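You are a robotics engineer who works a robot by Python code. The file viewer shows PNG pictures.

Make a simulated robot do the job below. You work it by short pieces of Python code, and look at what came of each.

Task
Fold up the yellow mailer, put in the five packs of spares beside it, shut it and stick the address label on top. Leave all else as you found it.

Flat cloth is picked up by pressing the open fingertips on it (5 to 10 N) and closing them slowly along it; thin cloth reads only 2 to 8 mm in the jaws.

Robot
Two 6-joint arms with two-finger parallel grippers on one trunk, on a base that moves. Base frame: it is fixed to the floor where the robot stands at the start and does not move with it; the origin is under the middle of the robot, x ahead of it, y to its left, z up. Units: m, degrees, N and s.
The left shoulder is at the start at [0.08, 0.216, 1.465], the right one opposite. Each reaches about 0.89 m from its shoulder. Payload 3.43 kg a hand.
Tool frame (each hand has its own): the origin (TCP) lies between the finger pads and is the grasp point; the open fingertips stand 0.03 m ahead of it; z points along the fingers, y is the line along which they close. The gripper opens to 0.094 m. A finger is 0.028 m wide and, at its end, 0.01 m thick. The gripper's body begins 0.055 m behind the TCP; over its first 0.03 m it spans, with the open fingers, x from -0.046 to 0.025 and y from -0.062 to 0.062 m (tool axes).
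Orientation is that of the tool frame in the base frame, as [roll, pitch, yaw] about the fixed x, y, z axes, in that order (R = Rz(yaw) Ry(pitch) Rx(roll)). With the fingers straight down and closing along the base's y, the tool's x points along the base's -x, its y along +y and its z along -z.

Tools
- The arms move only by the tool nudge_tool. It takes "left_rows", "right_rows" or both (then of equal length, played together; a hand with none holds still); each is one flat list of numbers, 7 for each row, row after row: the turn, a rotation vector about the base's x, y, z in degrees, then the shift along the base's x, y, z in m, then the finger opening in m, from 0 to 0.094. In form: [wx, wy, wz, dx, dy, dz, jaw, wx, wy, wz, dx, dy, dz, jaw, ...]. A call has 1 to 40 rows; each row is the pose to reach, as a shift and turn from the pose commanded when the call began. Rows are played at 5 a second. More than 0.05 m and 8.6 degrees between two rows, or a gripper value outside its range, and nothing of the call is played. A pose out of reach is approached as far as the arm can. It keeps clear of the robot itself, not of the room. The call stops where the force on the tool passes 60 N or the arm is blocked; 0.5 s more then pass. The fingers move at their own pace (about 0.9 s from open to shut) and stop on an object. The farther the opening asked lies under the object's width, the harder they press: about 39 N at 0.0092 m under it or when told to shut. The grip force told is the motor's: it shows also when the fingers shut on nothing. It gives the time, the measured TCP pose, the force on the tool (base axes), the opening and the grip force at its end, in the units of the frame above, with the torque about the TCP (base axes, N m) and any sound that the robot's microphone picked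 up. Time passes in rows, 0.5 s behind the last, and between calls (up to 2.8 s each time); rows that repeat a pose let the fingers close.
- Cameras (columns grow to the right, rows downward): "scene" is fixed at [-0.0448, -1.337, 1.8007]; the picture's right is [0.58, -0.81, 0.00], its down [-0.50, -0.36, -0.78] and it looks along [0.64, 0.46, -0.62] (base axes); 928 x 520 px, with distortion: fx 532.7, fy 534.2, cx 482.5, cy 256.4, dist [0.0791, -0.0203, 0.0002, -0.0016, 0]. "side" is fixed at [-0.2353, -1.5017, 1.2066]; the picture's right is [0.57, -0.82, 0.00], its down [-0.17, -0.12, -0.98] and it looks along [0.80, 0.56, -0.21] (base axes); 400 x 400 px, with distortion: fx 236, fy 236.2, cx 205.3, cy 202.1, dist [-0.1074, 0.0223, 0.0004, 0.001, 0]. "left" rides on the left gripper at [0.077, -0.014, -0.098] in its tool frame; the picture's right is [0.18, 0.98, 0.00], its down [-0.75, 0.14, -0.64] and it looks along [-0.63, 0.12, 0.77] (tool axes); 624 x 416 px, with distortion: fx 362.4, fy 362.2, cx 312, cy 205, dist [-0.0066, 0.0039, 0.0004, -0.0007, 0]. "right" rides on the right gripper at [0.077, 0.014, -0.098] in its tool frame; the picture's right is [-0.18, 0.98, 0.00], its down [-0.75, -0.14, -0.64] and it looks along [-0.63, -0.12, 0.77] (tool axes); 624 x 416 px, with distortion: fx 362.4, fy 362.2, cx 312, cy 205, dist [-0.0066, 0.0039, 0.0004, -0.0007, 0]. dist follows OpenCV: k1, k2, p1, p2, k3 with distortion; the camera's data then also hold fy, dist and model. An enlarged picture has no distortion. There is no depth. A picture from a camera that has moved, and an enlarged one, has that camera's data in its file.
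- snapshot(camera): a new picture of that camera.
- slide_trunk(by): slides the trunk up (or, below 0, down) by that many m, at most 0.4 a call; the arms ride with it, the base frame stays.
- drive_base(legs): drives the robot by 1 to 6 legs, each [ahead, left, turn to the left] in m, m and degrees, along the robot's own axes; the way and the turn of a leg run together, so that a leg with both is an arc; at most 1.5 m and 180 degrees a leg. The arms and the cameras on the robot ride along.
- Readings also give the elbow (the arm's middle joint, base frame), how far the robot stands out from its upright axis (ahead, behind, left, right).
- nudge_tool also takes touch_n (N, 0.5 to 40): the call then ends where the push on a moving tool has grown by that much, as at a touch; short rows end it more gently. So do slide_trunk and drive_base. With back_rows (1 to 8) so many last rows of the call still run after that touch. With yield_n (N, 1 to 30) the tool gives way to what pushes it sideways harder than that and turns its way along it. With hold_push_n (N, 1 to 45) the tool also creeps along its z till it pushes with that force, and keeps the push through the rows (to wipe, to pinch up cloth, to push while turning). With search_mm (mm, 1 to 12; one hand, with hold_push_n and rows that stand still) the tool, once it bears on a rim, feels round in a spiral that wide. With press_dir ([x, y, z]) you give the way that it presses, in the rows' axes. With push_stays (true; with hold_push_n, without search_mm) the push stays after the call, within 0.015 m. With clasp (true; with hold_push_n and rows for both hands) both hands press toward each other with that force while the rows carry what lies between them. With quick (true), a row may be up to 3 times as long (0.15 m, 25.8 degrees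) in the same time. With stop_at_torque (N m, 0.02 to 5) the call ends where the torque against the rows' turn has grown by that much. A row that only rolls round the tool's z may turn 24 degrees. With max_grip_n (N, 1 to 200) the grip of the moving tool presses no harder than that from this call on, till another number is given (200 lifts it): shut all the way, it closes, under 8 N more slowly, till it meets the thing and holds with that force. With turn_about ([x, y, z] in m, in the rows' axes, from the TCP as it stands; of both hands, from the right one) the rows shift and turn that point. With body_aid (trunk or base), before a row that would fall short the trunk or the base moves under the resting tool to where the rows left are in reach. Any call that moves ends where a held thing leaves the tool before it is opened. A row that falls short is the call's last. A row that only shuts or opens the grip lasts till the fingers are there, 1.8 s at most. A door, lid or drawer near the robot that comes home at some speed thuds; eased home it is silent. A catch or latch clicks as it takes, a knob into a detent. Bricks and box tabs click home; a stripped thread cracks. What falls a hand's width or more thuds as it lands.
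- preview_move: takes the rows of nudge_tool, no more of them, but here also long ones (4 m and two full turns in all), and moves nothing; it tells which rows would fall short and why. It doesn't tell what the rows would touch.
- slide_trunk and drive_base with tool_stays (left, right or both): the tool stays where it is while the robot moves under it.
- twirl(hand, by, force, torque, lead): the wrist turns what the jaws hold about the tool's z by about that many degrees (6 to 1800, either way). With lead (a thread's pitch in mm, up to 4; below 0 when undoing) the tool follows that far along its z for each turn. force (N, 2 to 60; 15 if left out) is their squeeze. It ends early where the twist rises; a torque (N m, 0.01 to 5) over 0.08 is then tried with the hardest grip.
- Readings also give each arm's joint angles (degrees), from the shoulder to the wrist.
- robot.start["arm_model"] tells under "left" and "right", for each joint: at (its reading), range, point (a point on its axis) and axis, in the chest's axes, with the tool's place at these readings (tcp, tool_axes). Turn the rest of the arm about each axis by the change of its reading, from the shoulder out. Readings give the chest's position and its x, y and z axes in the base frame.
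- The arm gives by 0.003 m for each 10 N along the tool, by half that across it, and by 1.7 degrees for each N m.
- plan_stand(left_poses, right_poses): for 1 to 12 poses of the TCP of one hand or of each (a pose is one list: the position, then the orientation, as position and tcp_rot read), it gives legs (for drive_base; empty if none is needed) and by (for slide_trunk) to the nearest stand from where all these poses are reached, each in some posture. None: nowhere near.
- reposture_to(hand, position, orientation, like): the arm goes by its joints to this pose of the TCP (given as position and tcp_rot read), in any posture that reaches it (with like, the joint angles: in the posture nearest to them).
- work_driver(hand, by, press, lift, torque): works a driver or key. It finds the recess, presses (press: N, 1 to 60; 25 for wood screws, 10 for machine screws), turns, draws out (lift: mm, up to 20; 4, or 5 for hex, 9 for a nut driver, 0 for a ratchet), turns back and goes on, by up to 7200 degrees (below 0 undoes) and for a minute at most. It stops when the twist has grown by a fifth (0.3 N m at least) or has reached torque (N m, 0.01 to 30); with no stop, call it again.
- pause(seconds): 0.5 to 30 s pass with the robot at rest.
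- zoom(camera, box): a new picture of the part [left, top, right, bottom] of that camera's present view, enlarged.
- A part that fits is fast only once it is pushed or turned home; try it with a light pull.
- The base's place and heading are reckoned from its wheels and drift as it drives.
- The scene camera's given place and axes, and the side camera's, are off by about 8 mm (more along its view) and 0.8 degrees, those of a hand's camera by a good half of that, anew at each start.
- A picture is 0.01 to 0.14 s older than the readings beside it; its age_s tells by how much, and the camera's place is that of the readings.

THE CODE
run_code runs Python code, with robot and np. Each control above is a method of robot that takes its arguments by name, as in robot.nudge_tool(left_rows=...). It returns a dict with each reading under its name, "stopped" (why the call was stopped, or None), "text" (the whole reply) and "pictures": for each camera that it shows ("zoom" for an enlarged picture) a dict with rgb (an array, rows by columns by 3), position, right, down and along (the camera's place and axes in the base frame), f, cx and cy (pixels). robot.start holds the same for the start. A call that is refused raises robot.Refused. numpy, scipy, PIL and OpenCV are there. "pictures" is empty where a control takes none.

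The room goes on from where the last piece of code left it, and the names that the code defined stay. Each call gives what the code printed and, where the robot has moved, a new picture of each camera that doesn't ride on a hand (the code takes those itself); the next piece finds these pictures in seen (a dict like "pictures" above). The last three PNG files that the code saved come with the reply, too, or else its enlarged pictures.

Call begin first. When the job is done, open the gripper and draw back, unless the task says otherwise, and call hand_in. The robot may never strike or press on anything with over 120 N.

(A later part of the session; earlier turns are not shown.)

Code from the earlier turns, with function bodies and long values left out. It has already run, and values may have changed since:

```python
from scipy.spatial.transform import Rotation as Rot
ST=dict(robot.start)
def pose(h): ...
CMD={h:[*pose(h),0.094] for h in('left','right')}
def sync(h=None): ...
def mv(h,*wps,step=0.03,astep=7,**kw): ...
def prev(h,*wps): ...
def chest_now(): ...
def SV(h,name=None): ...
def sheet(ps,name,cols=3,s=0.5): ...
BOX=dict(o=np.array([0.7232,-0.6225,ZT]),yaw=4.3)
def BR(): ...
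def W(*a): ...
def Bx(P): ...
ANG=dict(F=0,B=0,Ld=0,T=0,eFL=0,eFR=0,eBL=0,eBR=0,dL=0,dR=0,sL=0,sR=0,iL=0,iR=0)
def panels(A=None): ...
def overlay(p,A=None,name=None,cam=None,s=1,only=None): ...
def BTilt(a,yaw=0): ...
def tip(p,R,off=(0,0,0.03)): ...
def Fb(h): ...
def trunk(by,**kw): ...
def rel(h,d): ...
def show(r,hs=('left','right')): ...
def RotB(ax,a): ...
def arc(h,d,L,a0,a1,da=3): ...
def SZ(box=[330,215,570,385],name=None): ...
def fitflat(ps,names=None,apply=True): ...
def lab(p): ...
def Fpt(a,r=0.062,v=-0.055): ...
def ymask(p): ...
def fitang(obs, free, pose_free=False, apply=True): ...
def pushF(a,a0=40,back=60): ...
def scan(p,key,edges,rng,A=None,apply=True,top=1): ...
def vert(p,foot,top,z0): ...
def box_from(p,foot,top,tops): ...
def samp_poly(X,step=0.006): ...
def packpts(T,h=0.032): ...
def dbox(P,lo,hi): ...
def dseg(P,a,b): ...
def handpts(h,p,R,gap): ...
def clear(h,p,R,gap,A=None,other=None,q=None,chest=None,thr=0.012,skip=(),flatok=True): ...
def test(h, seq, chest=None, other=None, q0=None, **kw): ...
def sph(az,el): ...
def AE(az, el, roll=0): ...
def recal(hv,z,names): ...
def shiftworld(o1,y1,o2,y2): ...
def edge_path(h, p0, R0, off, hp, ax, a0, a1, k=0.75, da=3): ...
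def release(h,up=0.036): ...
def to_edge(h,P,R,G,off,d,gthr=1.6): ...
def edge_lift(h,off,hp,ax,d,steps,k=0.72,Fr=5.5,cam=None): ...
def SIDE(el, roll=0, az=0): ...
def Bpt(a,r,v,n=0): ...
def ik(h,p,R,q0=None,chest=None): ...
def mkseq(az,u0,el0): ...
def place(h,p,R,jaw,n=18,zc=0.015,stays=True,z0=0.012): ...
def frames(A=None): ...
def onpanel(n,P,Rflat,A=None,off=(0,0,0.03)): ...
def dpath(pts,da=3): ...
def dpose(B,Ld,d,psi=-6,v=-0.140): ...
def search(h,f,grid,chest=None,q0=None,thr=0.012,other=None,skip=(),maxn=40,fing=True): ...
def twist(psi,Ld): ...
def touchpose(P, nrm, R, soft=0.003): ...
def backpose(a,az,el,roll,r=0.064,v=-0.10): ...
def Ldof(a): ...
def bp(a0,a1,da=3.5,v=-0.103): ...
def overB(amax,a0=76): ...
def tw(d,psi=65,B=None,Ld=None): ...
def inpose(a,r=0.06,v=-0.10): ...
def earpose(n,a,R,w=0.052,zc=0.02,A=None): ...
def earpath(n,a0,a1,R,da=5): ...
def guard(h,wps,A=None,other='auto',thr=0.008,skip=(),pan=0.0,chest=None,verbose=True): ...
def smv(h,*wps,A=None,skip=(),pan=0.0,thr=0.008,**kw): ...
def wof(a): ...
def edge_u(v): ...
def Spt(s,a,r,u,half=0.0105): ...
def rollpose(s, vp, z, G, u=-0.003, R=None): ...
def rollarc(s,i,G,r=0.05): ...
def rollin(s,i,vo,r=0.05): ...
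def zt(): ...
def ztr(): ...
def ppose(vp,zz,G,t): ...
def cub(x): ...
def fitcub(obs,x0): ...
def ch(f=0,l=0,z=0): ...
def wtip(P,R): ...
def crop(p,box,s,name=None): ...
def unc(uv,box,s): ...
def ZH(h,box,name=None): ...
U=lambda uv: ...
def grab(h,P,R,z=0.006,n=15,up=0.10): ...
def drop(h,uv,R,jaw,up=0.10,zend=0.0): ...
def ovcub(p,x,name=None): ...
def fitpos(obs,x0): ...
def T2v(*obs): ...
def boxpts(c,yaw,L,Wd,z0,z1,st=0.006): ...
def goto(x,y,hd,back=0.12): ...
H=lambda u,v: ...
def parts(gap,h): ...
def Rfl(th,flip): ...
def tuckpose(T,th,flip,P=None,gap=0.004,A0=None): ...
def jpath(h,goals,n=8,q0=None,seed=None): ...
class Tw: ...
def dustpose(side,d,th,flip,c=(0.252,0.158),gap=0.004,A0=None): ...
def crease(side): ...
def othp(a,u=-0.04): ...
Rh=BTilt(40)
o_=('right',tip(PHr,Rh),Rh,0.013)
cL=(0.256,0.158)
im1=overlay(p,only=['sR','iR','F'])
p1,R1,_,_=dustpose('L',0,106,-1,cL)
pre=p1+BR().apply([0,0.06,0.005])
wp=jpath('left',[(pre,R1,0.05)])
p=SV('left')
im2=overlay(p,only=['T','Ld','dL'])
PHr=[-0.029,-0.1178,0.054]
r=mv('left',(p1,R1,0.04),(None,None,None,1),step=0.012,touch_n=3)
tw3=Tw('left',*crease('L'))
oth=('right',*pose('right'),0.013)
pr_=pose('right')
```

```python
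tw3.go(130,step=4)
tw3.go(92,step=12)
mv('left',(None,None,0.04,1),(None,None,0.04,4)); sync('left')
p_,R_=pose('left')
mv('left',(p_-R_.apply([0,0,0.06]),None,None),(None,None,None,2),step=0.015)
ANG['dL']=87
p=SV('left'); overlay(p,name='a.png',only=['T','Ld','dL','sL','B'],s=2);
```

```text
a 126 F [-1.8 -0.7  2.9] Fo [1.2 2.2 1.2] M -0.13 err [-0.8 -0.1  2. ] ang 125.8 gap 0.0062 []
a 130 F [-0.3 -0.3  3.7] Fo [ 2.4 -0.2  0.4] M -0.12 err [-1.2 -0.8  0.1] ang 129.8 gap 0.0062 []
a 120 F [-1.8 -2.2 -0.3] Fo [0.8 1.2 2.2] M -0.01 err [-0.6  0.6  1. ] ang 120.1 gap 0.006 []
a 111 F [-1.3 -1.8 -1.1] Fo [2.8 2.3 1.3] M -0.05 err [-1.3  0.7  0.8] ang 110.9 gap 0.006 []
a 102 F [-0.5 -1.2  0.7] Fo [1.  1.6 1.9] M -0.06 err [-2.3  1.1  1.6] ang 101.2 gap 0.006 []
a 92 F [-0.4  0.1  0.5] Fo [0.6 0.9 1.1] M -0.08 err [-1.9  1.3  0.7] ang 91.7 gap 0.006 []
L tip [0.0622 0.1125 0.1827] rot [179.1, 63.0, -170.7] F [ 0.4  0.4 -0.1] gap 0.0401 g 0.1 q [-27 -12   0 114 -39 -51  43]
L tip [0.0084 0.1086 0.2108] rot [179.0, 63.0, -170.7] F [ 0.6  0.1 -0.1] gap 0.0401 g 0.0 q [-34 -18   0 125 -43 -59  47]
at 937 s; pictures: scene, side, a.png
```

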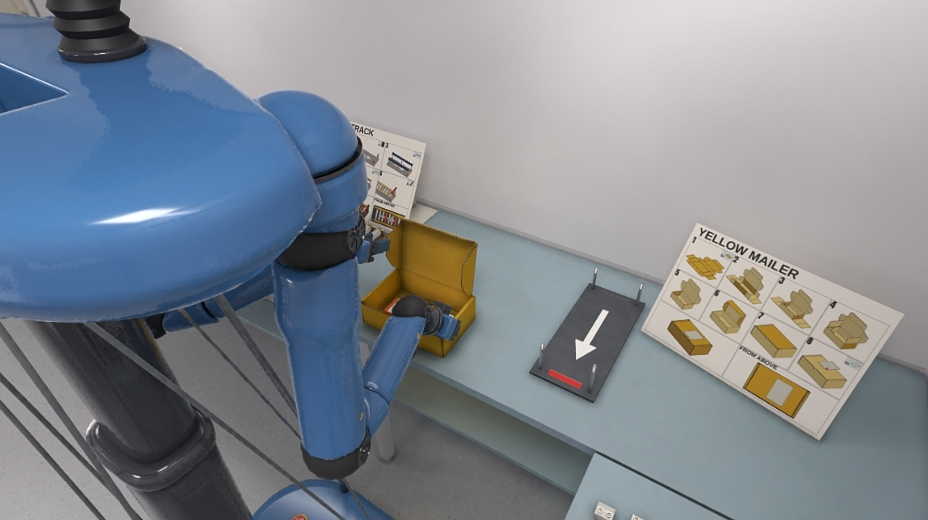

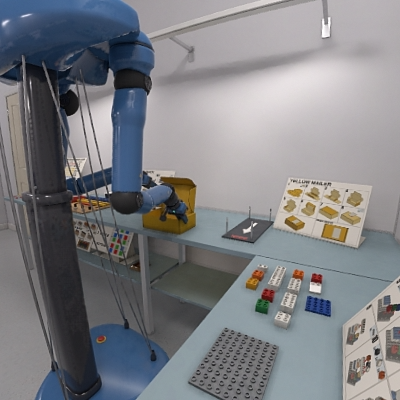

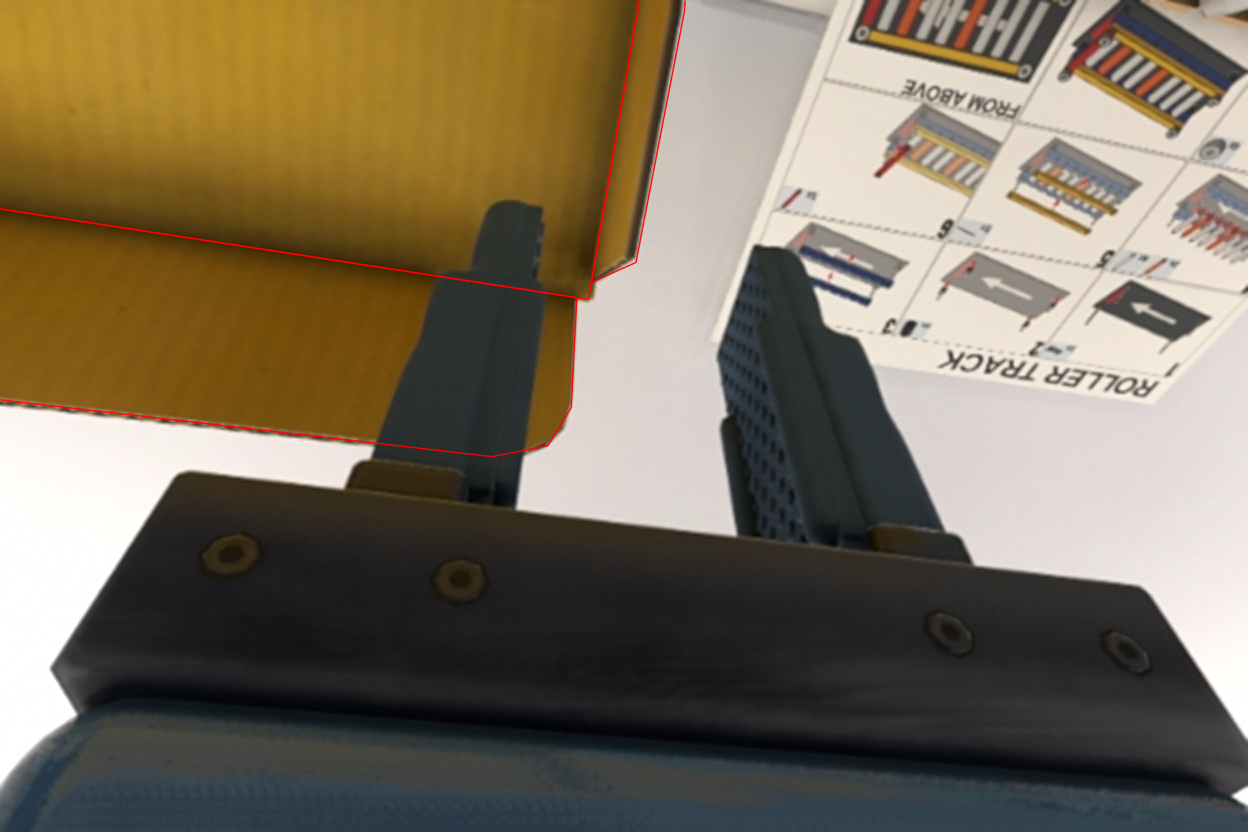

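```python
ANG.update(dL=88.0,dR=89.0)
def alpha2Ld(al): return 180-al-ANG['B']
def tuckL(al,th,flip,T=64,gap=0.004,c=(0.347,0.086)):
    t=-th; P=np.array([c[0],c[1],0.0015])+0.014*np.array([np.cos(np.radians(t)),np.sin(np.radians(t)),0])
    A=dict(T=T,Ld=alpha2Ld(al)); p,R=onpanel('T',P,Rfl(t,flip),A); return p,R,gap,A
print(180-ANG['B']-ANG['Ld'])
search('left',lambda th,fl_:[tuckL(al,th,fl_) for al in(101,85,66,50,32)],[(90,100,110,120,130,140),(1,-1)],fing=False,thr=0.006)
for th,fl_ in((100,1),(100,-1),(115,1),(115,-1)):
    print(th,fl_); test('left',[tuckL(al,th,fl_) for al in(101,85,66)],other=oth,thr=0.025); test('left',[tuckL(al,th,fl_) for al in(50,32)],thr=0.025)
for al in(75,70,66,62): print(al,clear('right',*pose('right'),0.013,dict(Ld=alpha2Ld(al)),thr=0.05))
```

```text
101.04940028810248
9 [(90, 1), (90, -1), (100, 1), (100, -1), (110, 1), (110, -1), (120, 1), (120, -1), (130, 1)]
100 1
[0.072 0.072 0.25 ] q [ 12  12  85  84 -90  44]  ['T/fing 2']
[0.025 0.072 0.242] q [ 13   3  93  86 -89  27]  ['T/fing 2']
[-0.025  0.072  0.215] q [ 14  -5  94  90 -89   2]  ['T/fing 2']
[-0.059  0.072  0.181] q [ 15  -8  90  92 -91 -22]  ['T/fing 2']
[-0.085  0.072  0.133] q [ 16  -8  78  94 -94 -51]  ['T/fing 2']
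100 -1
[0.072 0.072 0.25 ] q [ 12  12  85 -96  90  44]  ['T/fing 2']
[0.025 0.072 0.242] q [ 13   3  93 -94  89  27]  ['T/fing 2']
[-0.025  0.072  0.215] q [ 14  -5  94 -90  90   2]  ['T/fing 2']
[-0.059  0.072  0.181] q [ 15  -8  90 -88  91 -22]  ['T/fing 2']
[-0.085  0.072  0.133] q [ 16  -8  78 -86  94 -51]  ['T/fing 2']
115 1
[0.075 0.073 0.248] q [ 10   5 100  72 -80  53]  ['T/fing 2']
[0.028 0.073 0.24 ] q [ 11  -5 105  78 -75  32]  ['T/fing 2']
[-0.022  0.073  0.215] q [ 12 -14 103  89 -73   1]  ['T/fing 2']
[-0.056  0.073  0.182] q [ 13 -16  94 -81  76 153]  ['T/fing 2']
[-0.082  0.073  0.135] q [ 14 -13  76 -73  85 122]  ['T/fing 2']
115 -1
[0.075 0.073 0.248] q [  10    5  100 -108   80   53]  ['T/fing 2']
[0.028 0.073 0.24 ] q [  11   -5  105 -102   75   32]  ['T/fing 2']
[-0.022  0.073  0.215] q [ 12 -14 103 -91  73   1]  ['T/fing 2']
[-0.056  0.073  0.182] q [ 13 -16  94 -81  76 -27]  ['T/fing 2']
[-0.082  0.073  0.135] q [ 14 -13  76 -73  85 -58]  ['T/fing 2']
75 ['F/fing 10', 'F/car 30', 'eFR/fing 6', 'eFR/car 32', 'eBR/fing 24', 'dR/lump 38', 'sR/fing 3', 'sR/car 30', 'iR/fing 3', 'iR/car 32']
70 ['F/fing 10', 'F/car 30', 'T/lump 48', 'eFR/fing 6', 'eFR/car 32', 'eBR/fing 24', 'dR/lump 27', 'sR/fing 3', 'sR/car 30', 'iR/fing 3', 'iR/car 32']
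66 ['F/fing 10', 'F/car 30', 'T/lump 35', 'eFR/fing 6', 'eFR/car 32', 'eBR/fing 24', 'dR/lump 21', 'sR/fing 3', 'sR/car 30', 'iR/fing 3', 'iR/car 32']
62 ['F/fing 10', 'F/car 30', 'T/lump 22', 'eFR/fing 6', 'eFR/car 32', 'eBR/fing 24', 'dR/lump 18', 'sR/fing 3', 'sR/car 30', 'iR/fing 3', 'iR/car 32']
at 937 s; pictures: none, as the robot has not moved
```

```python
p1,R1,_,_=tuckL(101,105,1)
pre=p1+BR().apply([0,0.065,0])
p_,R_=pose('left'); w0=(p_+BR().apply([0.0,0.13,0.01]),R_,0.04)
q_=ik('left',w0[0],R_)[0]
wp=[w0]+jpath('left',[(pre+BR().apply([0,0.03,0]),R1,0.04)],q0=q_,seed=[12,10,0,90,80,-87,47])+[(pre,R1,0.04)]
print([Bx(w[0]+w[1].apply([0,0,.03])).round(3).tolist() for w in wp])
smv('left',*wp,(None,None,None,2),pan=0.005,thr=0.015)
p=SV('left'); overlay(p,name='a.png',only=['T','Ld','dL'],s=1.5);
```

```text
[[0.008, 0.239, 0.221], [0.02, 0.229, 0.181], [0.03, 0.214, 0.15], [0.038, 0.197, 0.13], [0.046, 0.179, 0.123], [0.054, 0.163, 0.128], [0.061, 0.152, 0.145], [0.067, 0.148, 0.172], [0.071, 0.153, 0.208], [0.073, 0.167, 0.249], [0.073, 0.137, 0.249]]
L tip [0.075  0.1367 0.2519] rot [-100.7, -35.3, -153.8] F [0.6 0.3 0.3] gap 0.0401 g 0.0 q [ 20  12   0  88  82 -95  45]
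at 943 s; pictures: scene, side, a.png
```

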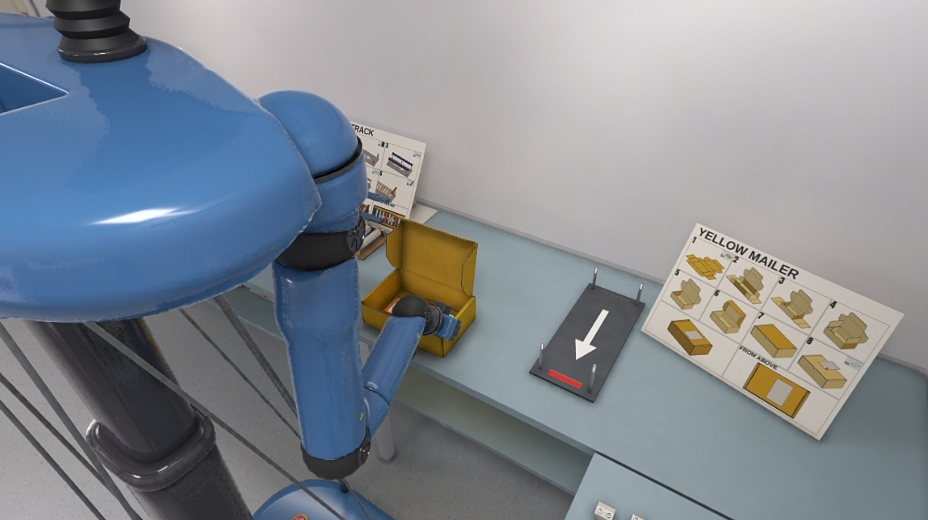

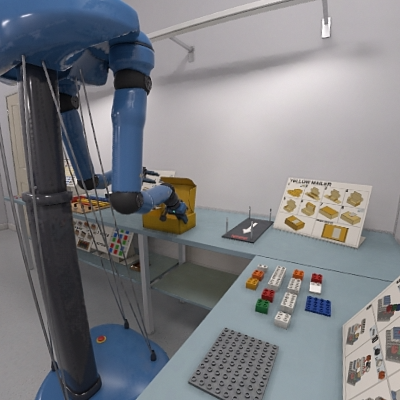

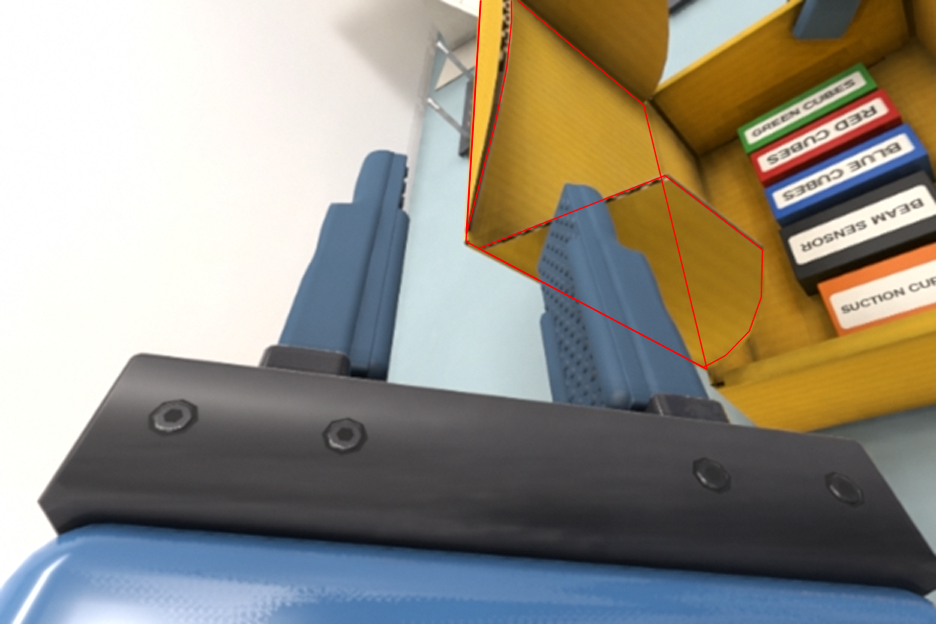

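```python
mv('left',(rel('left',[-0.001,0,-0.002]),None,0.02,1),(None,None,0.02,3),quiet=True)
print(clear('left',p1,R1,0.02,thr=0.03))
r=mv('left',(p1+BR().apply([-0.001,0,-0.002]),R1,0.02),(None,None,None,1),step=0.012,touch_n=3); assert not r['stopped']
mv('left',(None,None,0.0,1),(None,None,0.0,5),max_grip_n=200)
Hl=(frames()['B']@np.r_[0.152,0,0.0015,1])[:3]; print(Hl)
tw4=Tw('left',Hl,[0,-1,0]); print(tw4.off)
tw4.go(35,step=7)
p=SV('left'); overlay(p,dict(Ld=alpha2Ld(66)),name='a.png',only=['T','Ld','dL'],s=1.5);
zb=SZ([350,205,490,345],'b.png')
```

```text
['T/fing 10', 'dL/fing 12']
L tip [0.0734 0.0701 0.2494] rot [-100.7, -35.5, -153.8] F [-0.6 -0.1 -0.1] gap 0.0202 g 0.0 q [ 11   9   0  90  80 -86  46]
L tip [0.0733 0.07   0.249 ] rot [-100.7, -35.7, -153.9] F [-0.4  0.1  0. ] gap 0.0064 g 39.2 q [ 11   9   0  90  80 -86  46]
[0.0787 0.     0.0775]
[-0.0015  0.0022 -0.0016]
a 7 F [ 0.7 -1.4  0.5] Fo [0.1 1.1 0.2] M -0.15 err [ 0.3  0.4 -1.6] ang 7.2 gap 0.0063 []
a 14 F [ 0.6 -1.   1.5] Fo [0.8 0.9 1.6] M -0.12 err [-1.4  1.2 -0.4] ang 14.3 gap 0.0068 []
a 21 F [0.4 1.2 3.2] Fo [1.9 0.5 0.8] M -0.15 err [-0.3 -0.  -0.6] ang 21.7 gap 0.0068 []
a 28 F [1.4 0.2 0.9] Fo [ 0.9 -0.4  0.8] M -0.28 err [-1.6  0.5  0.8] ang 28.2 gap 0.0068 []
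a 35 F [-0.2 -0.9  4. ] Fo [-0.2  0.2  1.4] M -0.22 err [-2.2  1.1  1.6] ang 35.6 gap 0.0068 []
at 953 s; pictures: scene, side, a.png, b.png
```

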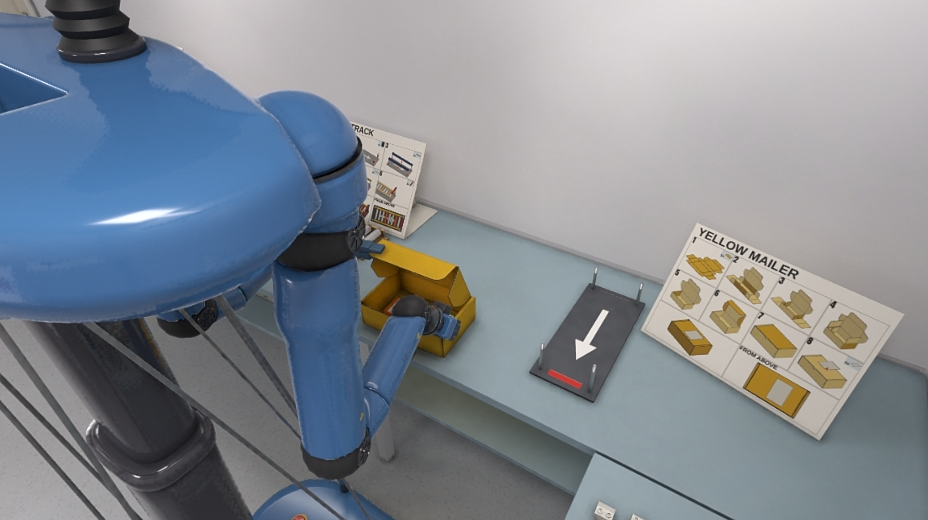

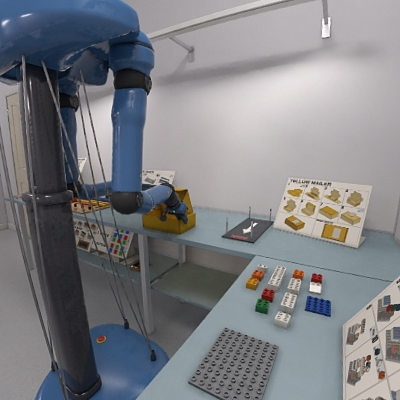

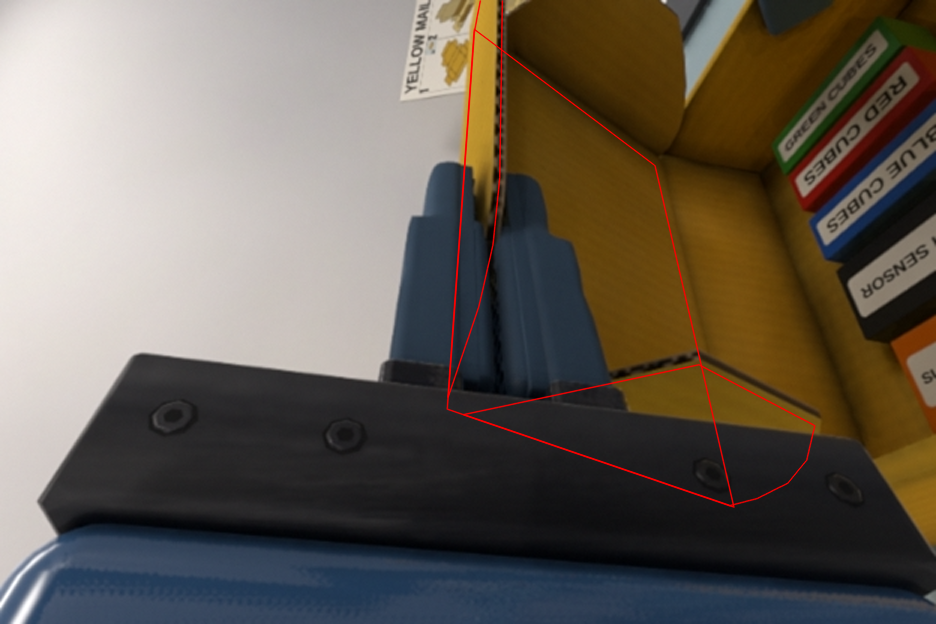

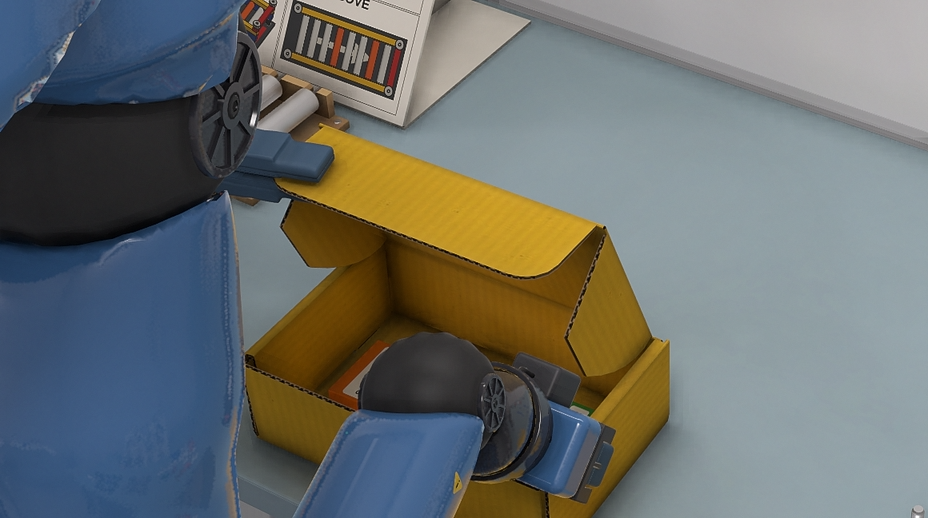

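```python
ANG['Ld']=alpha2Ld(66)
mv('right',(None,None,0.03,1),(None,None,0.03,4),quiet=True); sync('right')
Rh=CMD['right'][1]
smv('right',(tip([-0.062,-0.119,0.099],Rh),Rh,0.03),(tip([-0.07,-0.20,0.11],Rh),Rh,0.03),(tip([-0.03,-0.25,0.17],BTilt(25)),BTilt(25),0.05),(None,None,None,1),step=0.015,pan=0.002)
tw4.go(68,step=7)
p=SV('left'); overlay(p,dict(Ld=alpha2Ld(33)),name='a.png',only=['T','Ld','dL'],s=1.5);
zb=SZ([350,225,490,365],'b.png')
```

```text
R tip [-0.0291 -0.2494  0.1688] rot [179.8, 25.1, -172.3] F [ 0.6 -0.1  0.7] gap 0.0497 g 0.0 q [  9  -4   0 125   6 -96 -12]
a 42 F [-1.  -0.5  3.4] Fo [ 0.  -0.5 -0.1] M -0.16 err [-2.3  1.3 -0.2] ang 42.2 gap 0.0068 []
a 48 F [-1.  -0.4  4.8] Fo [-0.1 -0.7 -0.3] M -0.35 err [-0.7  1.2  2.4] ang 49.0 gap 0.0068 []
a 55 F [-0.6  1.9  3. ] Fo [-0.2 -1.2 -0.2] M -0.30 err [-1.5 -0.3  3.7] ang 55.2 gap 0.0068 []
a 61 F [-2.5 -0.1  4.4] Fo [ 0.1  0.3 -0.3] M -0.32 err [-1.   1.4  3.2] ang 62.1 gap 0.0068 []
a 68 F [-1.1  0.5  1.3] Fo [ 0.8  0.3 -0.2] M -0.09 err [-2.6  1.   4.7] ang 68.5 gap 0.0068 []
at 964 s; pictures: scene, side, a.png, b.png
```

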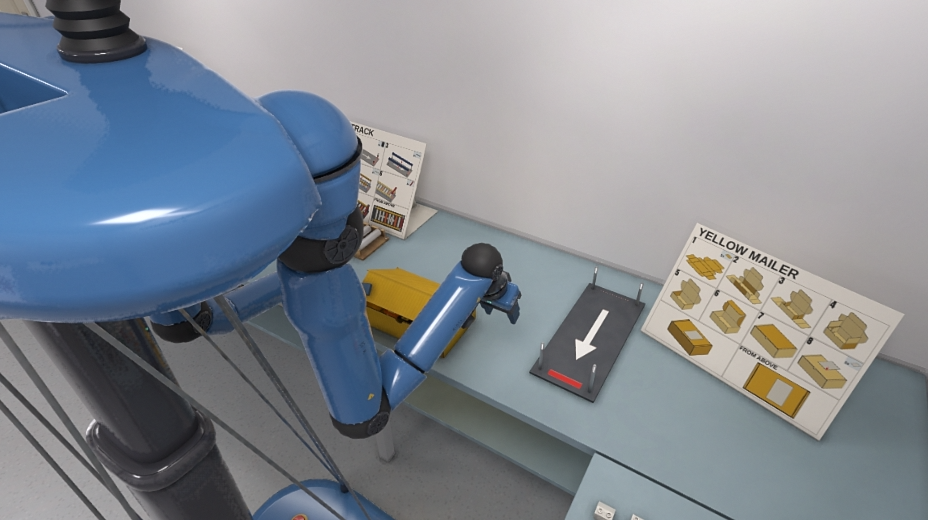

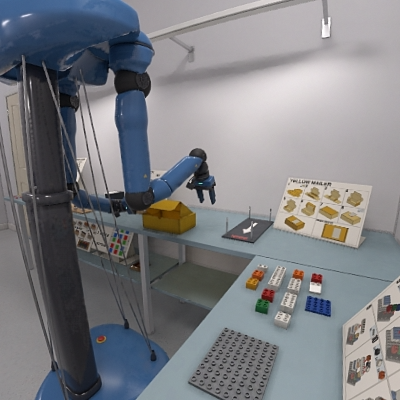

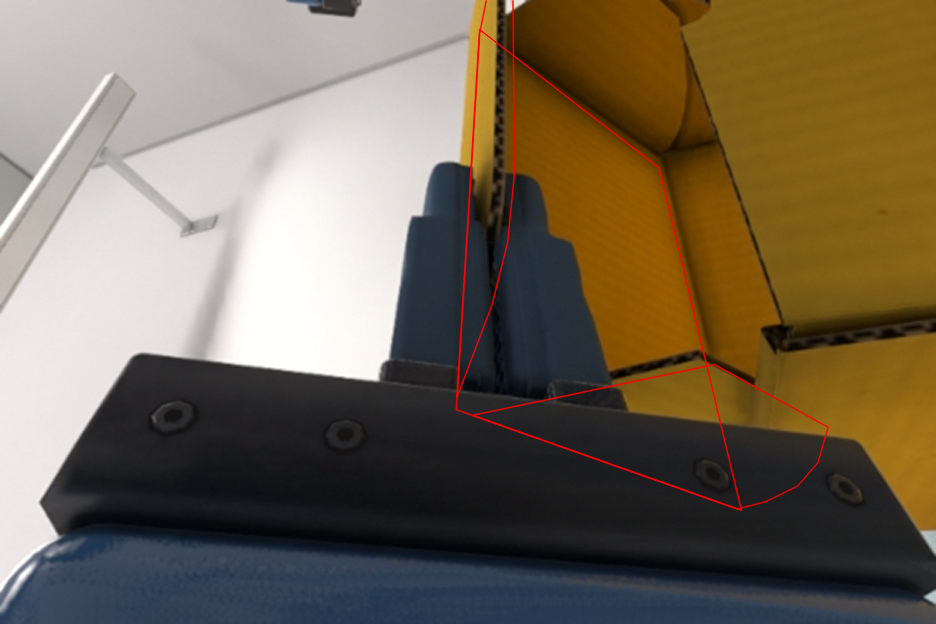

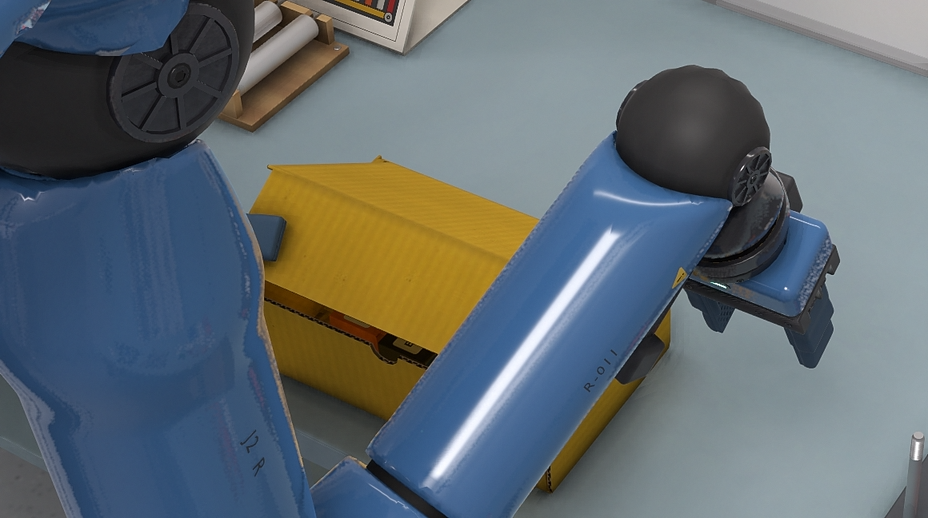

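```python
ANG.update(Ld=alpha2Ld(34.3),T=65.5)
def Vpose(al,T,x0=0.03,r=0.042,v=-0.01,lift=0.0,ex=0.0):
    A=dict(Ld=alpha2Ld(al),T=T); F=frames(A)
    U=(F['Ld']@np.r_[0.301-x0,v,0,1])[:3]; L=(F['T']@np.r_[0.301+r,v,0,1])[:3]
    g=np.linalg.norm(U-L); n=(U-L)/g; f=np.array([n[2],0,-n[0]])
    x=np.array([0,-1.0,0]); R=BR()*Rot.from_matrix(np.c_[x,np.cross(f,x),f])
    return tip((U+L)/2-f*lift,R),R,g+ex,A
for al,T in((34,65),(34,85),(33,103),(27,103),(21,100)):
    p_,R_,g,A=Vpose(al,T); f=BR().inv().apply(R_.apply([0,0,1])); tt=(frames(A)['T']@np.r_[0.371,0,0.0015,1])[:3]
    print(al,T,'gap %.4f'%g,'pitch %.0f'%np.degrees(np.arctan2(-f[2],f[0])),'tuck tip',tt.round(4))
print(panels()['F'][1])
c0,A0=chest_now()
for f,z in((0,0.04),(-0.06,0.03),(-0.1,0.03),(-0.06,0.07)):
    print('--',f,z)
    test('right',[Vpose(34,65,lift=0.015)]+[Vpose(al,T) for al,T in((34,65),(33,103),(21,100))],chest=ch(f,0,z),thr=0.012,q0=[-20,5,0,110,0,-100,-60])
    test('left',[(*pose('left'),0.006)],chest=ch(f,0,z))
```

```text
34 65 gap 0.0627 pitch 86 tuck tip [-0.1049  0.      0.1247]
34 85 gap 0.0557 pitch 73 tuck tip [-0.0889  0.      0.1064]
33 103 gap 0.0481 pitch 60 tuck tip [-0.0703  0.      0.0928]
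27 103 gap 0.0481 pitch 54 tuck tip [-0.071   0.      0.0772]
21 100 gap 0.0494 pitch 50 tuck tip [-0.0738  0.      0.0621]
[-0.0805 -0.118   0.0769]
-- 0 0.04
[-0.052 -0.01   0.158] q [ -31    8  105   -2 -108  -65]  []
[-0.05  -0.01   0.143] q [ -30    7  103   -2 -106  -65]  ['Ld/fing 2', 'T/fing 2']
[-0.041 -0.01   0.132] q [-38  -6 110 -16 -79 -57]  ['Ld/fing 2', 'T/fing 2']
[-0.051 -0.01   0.106] q [-42 -12 107 -26 -64 -47]  ['Ld/fing 2', 'T/fing 1']
[-0.085  0.071  0.142] q [ 16  -6  67  97 -93 -59]  ['T/fing -1']
-- -0.06 0.03
[-0.052 -0.01   0.158] q [ -27   16   95   -2 -107  -69]  []
[-0.05  -0.01   0.143] q [ -27   16   93   -2 -105  -69]  ['Ld/fing 2', 'T/fing 2']
[-0.041 -0.01   0.132] q [-32   2 103 -13 -78 -63]  ['Ld/fing 2', 'T/fing 2']
[-0.051 -0.01   0.106] q [-35  -5 102 -21 -63 -55]  ['Ld/fing 2', 'T/fing 1']
[-0.085  0.071  0.142] q [ 13   2  60  99 -90 -58]  ['T/fing -1']
-- -0.1 0.03
[-0.052 -0.01   0.158] q [ -24   22   87   -2 -104  -71]  []
[-0.05  -0.01   0.143] q [ -24   21   84   -2 -102  -71]  ['Ld/fing 2', 'T/fing 2']
[-0.041 -0.01   0.132] q [-29   7  97 -12 -77 -66]  ['Ld/fing 2', 'T/fing 2']
[-0.051 -0.01   0.106] q [-32   1  96 -19 -61 -59]  ['Ld/fing 2', 'T/fing 1']
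[-0.085  0.071  0.142] q [ 11  10  51 100 -89 -60]  ['T/fing -1']
-- -0.06 0.07
[-0.052 -0.01   0.158] q [ -27   15   90   -2 -100  -68]  []
[-0.05  -0.01   0.143] q [-27  15  87  -2 -98 -68]  ['Ld/fing 2', 'T/fing 2']
[-0.041 -0.01   0.132] q [-32   1  97 -14 -72 -62]  ['Ld/fing 2', 'T/fing 2']
[-0.051 -0.01   0.106] q [-35  -4  94 -23 -56 -52]  ['Ld/fing 2', 'T/fing 1']
[-0.085  0.071  0.142] q [ 13   9  43  99 -92 -69]  ['T/fing -1']
at 964 s; pictures: none, as the robot has not moved
```

```python
trunk(0.04,tool_stays='left'); show(ST)
pV,RV,g,A=Vpose(34.3,65.5,lift=0.012)
hov=pV+[0,0,0.03]
side=hov+BR().apply([0,-0.12,0])
wp=jpath('right',[(side+BR().apply([0,-0.06,0]),RV,0.085)])+[(hov,RV,0.085)]
print([Bx(w[0]+w[1].apply([0,0,.03])).round(3).tolist() for w in wp])
smv('right',*wp,(None,None,None,2),pan=0.005,thr=0.015)
p=SV('right'); overlay(p,name='a.png',only=['T','Ld','dR','F'],s=2);
```

```text
chest [0.1888, -0.6485, 1.4555]
L tip [-0.0836  0.0723  0.1383] rot [-81.1, 30.2, -155.2] F [-2.  -0.8  1.6] gap 0.0068 g 38.7 q [ 16  -6   0  68  97 -92 -59]
R tip [-0.0295 -0.2504  0.2087] rot [179.8, 25.1, -172.3] F [1.3 0.3 0. ] gap 0.0497 g 0.0 q [  9  -4   0 125   6 -96 -12]
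[[-0.032, -0.242, 0.204], [-0.034, -0.233, 0.199], [-0.037, -0.224, 0.195], [-0.04, -0.216, 0.191], [-0.043, -0.207, 0.188], [-0.047, -0.198, 0.187], [-0.051, -0.19, 0.185], [-0.051, -0.01, 0.185]]
R tip [-0.0521 -0.0088  0.1876] rot [-175.6, 0.0, -82.0] F [ 0.1 -0.6  0.1] gap 0.0847 g 0.0 q [ -31    9    0  109   -2 -114  -65]
at 970 s; pictures: scene, side, a.png
```

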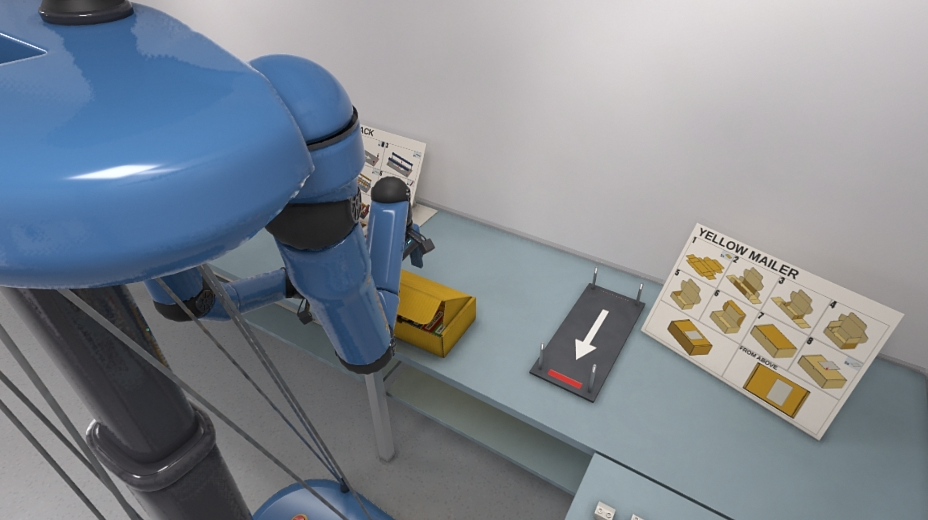

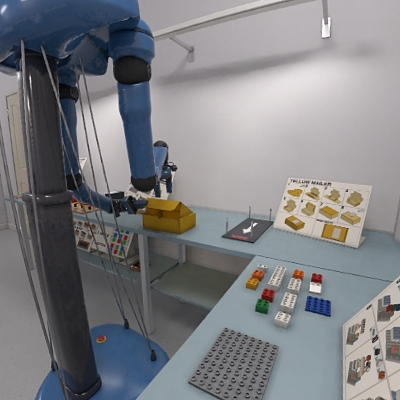

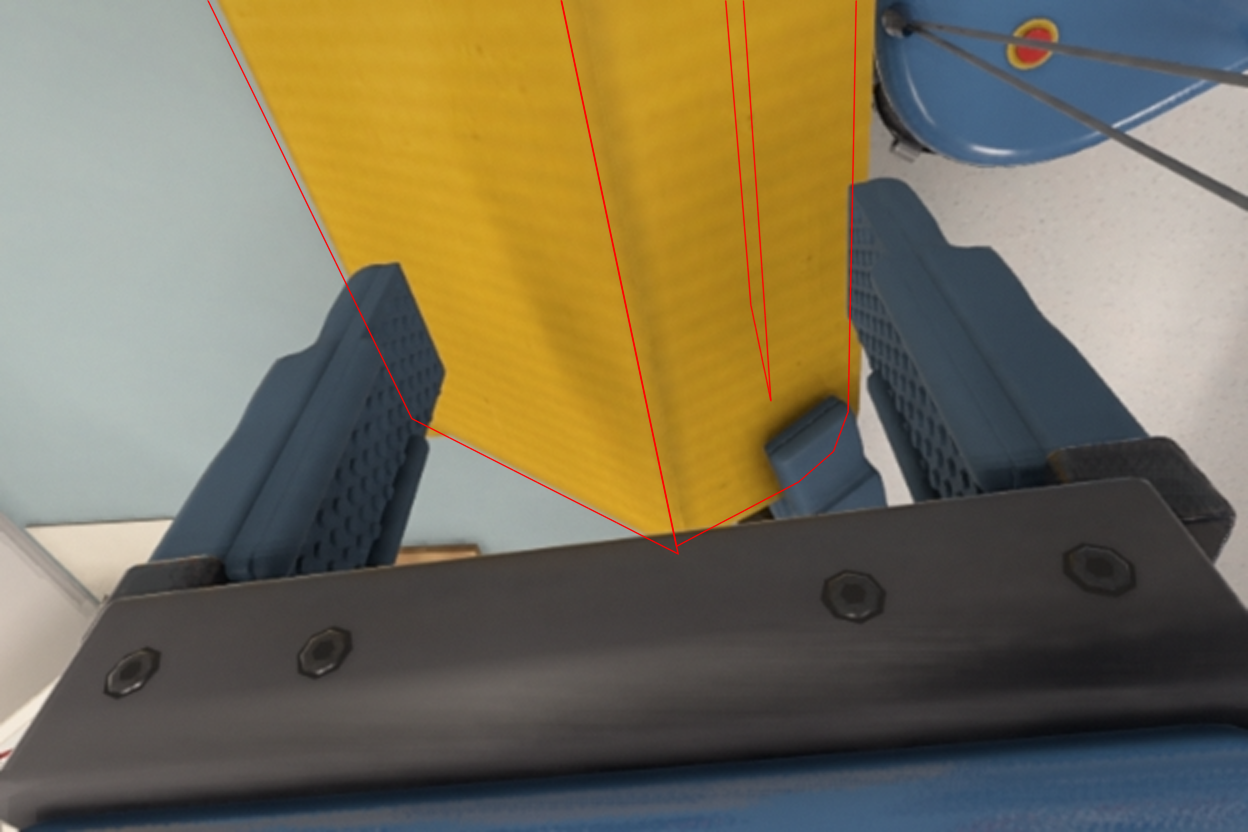

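```python
zb=SZ([385,260,485,365]); overlay(zb,name='b.png'); vr=p
```

```text
at 970 s; pictures: b.png
```

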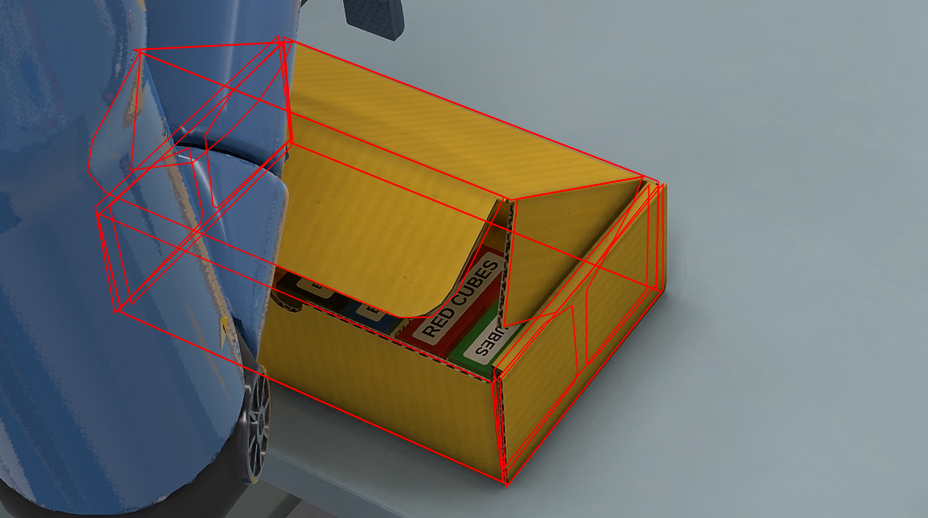

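```python
ANG.update(Ld=alpha2Ld(33.5),T=65.0)
BOX['o']=W([-0.002,0.001,0])
pV,RV,g,A=Vpose(33.5,65,lift=0.012)
mv('right',(pV+[0,0,0.01],RV,g),(pV,RV,g),(None,None,None,3),step=0.015)
r=mv('right',(Vpose(33.5,65,lift=-0.006)[0],RV,g),step=0.0015,touch_n=1.5)
print('model tip',Bx(Vpose(33.5,65)[0]+RV.apply([0,0,.03]))); show(ST,('left',))
p=SV('right'); overlay(p,name='a.png',only=['T','Ld','dR','F'],s=1.5);
```

```text
R tip [-0.0523 -0.0101  0.1538] rot [-175.2, -0.3, -82.1] F [ 0.2  0.8 -0.6] gap 0.0627 g 0.0 q [ -31    7    0  106   -3 -108  -64]
R tip [-0.0512 -0.0098  0.1445] rot [-175.2, -0.3, -82.1] F [0.5 0.6 0.7] gap 0.0627 g 0.3 q [ -31    7    0  104   -2 -107  -65]
  > stopped in row 9 (right hand): touch
model tip [-0.051  -0.01    0.1417]
L tip [-0.0814  0.0712  0.1385] rot [-81.2, 30.1, -155.1] F [-0.4  0.6  0.8] gap 0.0062 g 39.0 q [ 16  -7   0  68  97 -92 -59]
  > stopped in row 9 (right hand): touch
at 974 s; pictures: scene, side, a.png
```

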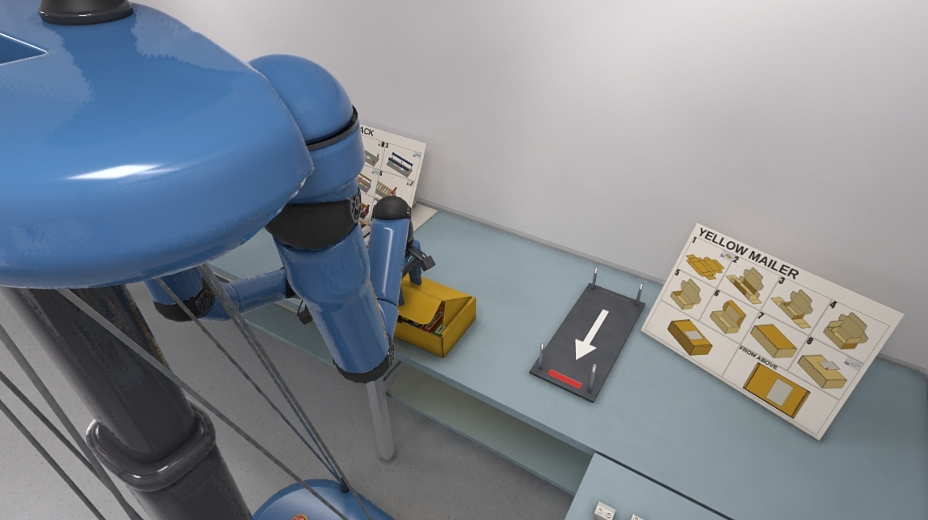

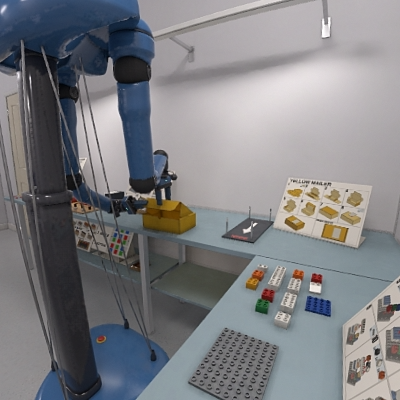

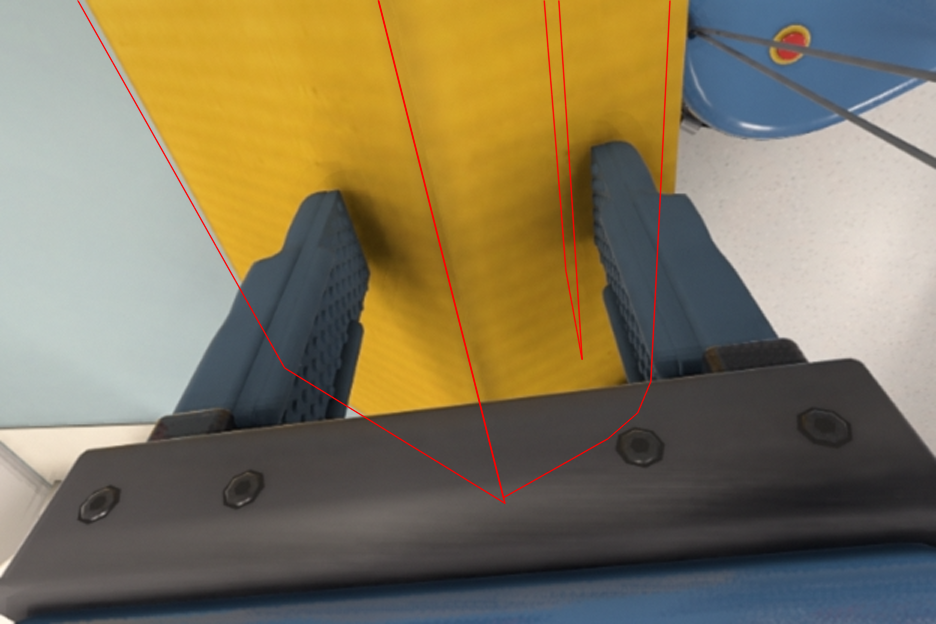

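```python
o_old=W([0.002,0,0]); BOX['o']=W([-0.004,0,0]); shiftworld(o_old,BOX['yaw'],W([0.001,0,0]),BOX['yaw'])
pV,RV,g,A=Vpose(33.5,65,lift=0.004)
mv('right',(pV,RV,g),(None,None,None,1),step=0.002,quiet=True)
r=mv('right',(Vpose(33.5,65,lift=-0.005)[0],RV,g),step=0.0012,touch_n=1.5)
print('model tip',Bx(Vpose(33.5,65)[0]+RV.apply([0,0,.03])))
mv('left',(None,None,0.012,2),(None,None,0.022,4)); sync('left')
mv('left',(rel('left',[0,0.075,0]),None,None),(None,None,None,1),step=0.012)
show(ST,('right',))
Ro=AE(-90,0,90)
for ro in(0,90,180,-90):
    R=AE(-80,15,ro); print(ro,BR().inv().apply(R.apply([1,0,0])).round(2),BR().inv().apply(R.apply([-0.63,0.12,0.77])).round(2))
p=SV('left'); overlay(p,name='a.png',only=['T','Ld','dL','F'],s=1.5);
```

```text
world shift [-0.005  -0.0007  0.    ] 0.0
R tip [-0.0503 -0.0106  0.145 ] rot [-174.8, 0.2, -82.1] F [ 0.2 -0.1  1. ] gap 0.0627 g 0.2 q [ -31    6    0  105   -2 -106  -64]
  > stopped in row 3 (right hand): touch
model tip [-0.051  -0.01    0.1417]
L tip [-0.0779  0.071   0.1385] rot [-81.2, 30.1, -155.2] F [-0.7 -0.5 -0.6] gap 0.0224 g 0.0 q [ 16  -7   0  68  97 -92 -59]
L tip [-0.0786  0.1463  0.1397] rot [-81.2, 30.1, -155.2] F [ 0.5  0.9 -0.2] gap 0.0224 g 0.0 q [  31   -3    0   64   90 -106  -58]
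R tip [-0.0508 -0.0109  0.145 ] rot [-174.8, 0.2, -82.1] F [ 0.6 -0.4  0.9] gap 0.0627 g 0.2 q [ -31    6    0  106   -2 -106  -64]
0 [-0.04  0.25 -0.97] [ 0.28 -0.87  0.41]
90 [ 0.98  0.17 -0.  ] [-0.49 -0.87 -0.08]
180 [ 0.04 -0.25  0.97] [-0.02 -0.59 -0.81]
-90 [-0.98 -0.17 -0.  ] [ 0.74 -0.59 -0.32]
at 981 s; pictures: scene, side, a.png
```

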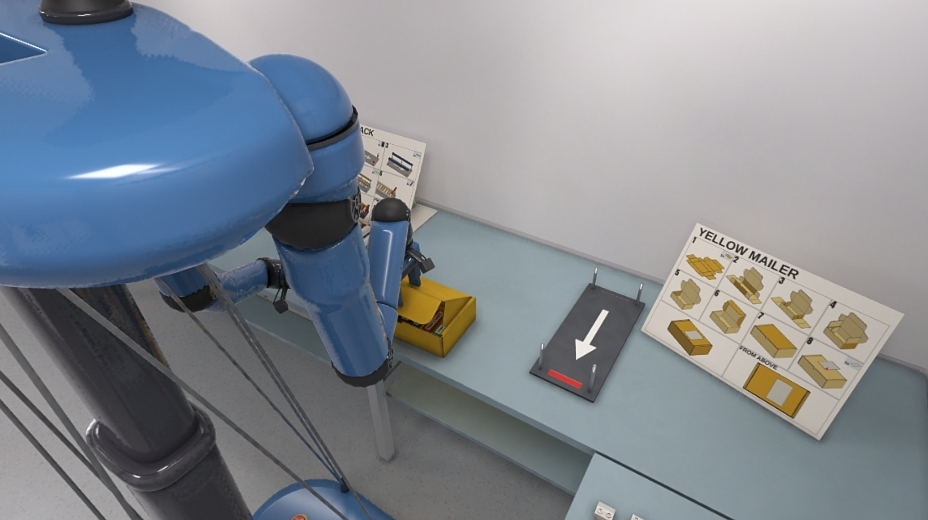

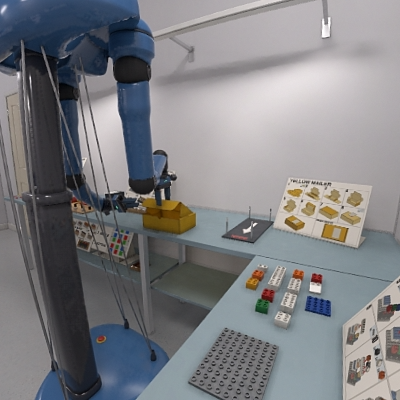

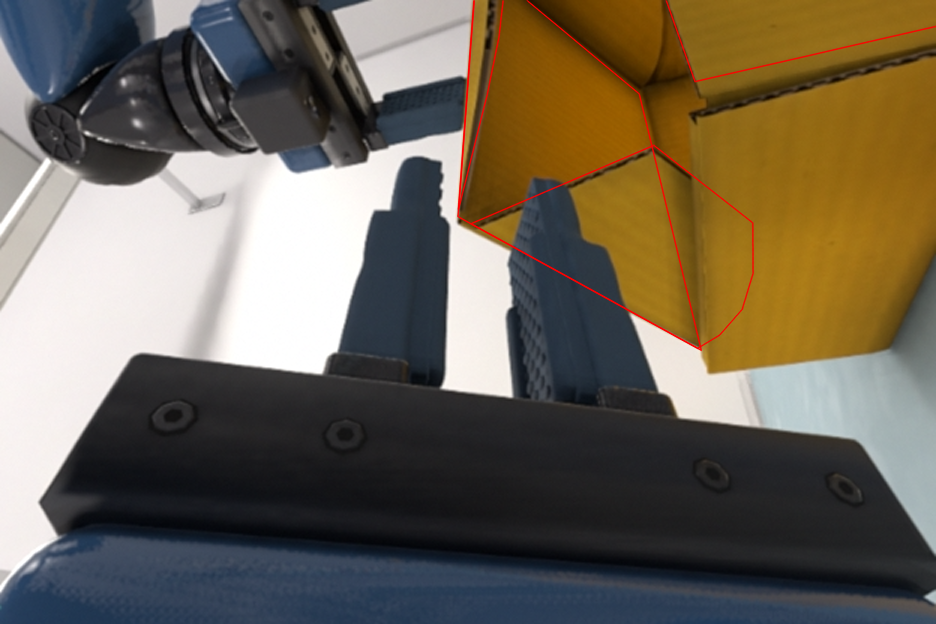

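```python
Ro=AE(-90,3,180)
wp=[(rel('left',[0,0.04,0]),None,0.094)]
wp+=jpath('left',[(tip([-0.075,0.19,0.115],Ro),Ro,0.094)],q0=ik('left',wp[0][0],CMD['left'][1])[0],seed=[35,0,0,70,85,-108,60])
print([Bx(w[0]).round(3).tolist() for w in wp])
smv('left',*wp,(None,None,None,2),pan=0.005,thr=0.015)
p=SV('left'); overlay(p,name='a.png',only=['T','Ld','dL','F','sL'],s=1.5);
```

```text
[[-0.084, 0.215, 0.134], [-0.083, 0.215, 0.133], [-0.083, 0.215, 0.131], [-0.082, 0.215, 0.129], [-0.081, 0.216, 0.127], [-0.08, 0.216, 0.126], [-0.079, 0.216, 0.124], [-0.078, 0.217, 0.122], [-0.077, 0.218, 0.121], [-0.077, 0.218, 0.119], [-0.076, 0.219, 0.118], [-0.075, 0.22, 0.117]]
L tip [-0.0752  0.1889  0.1165] rot [-179.2, -86.8, -82.8] F [-0.3 -0.7  0.3] gap 0.0936 g 0.1 q [  34    7    0   57   73 -115   59]
at 987 s; pictures: scene, side, a.png
```

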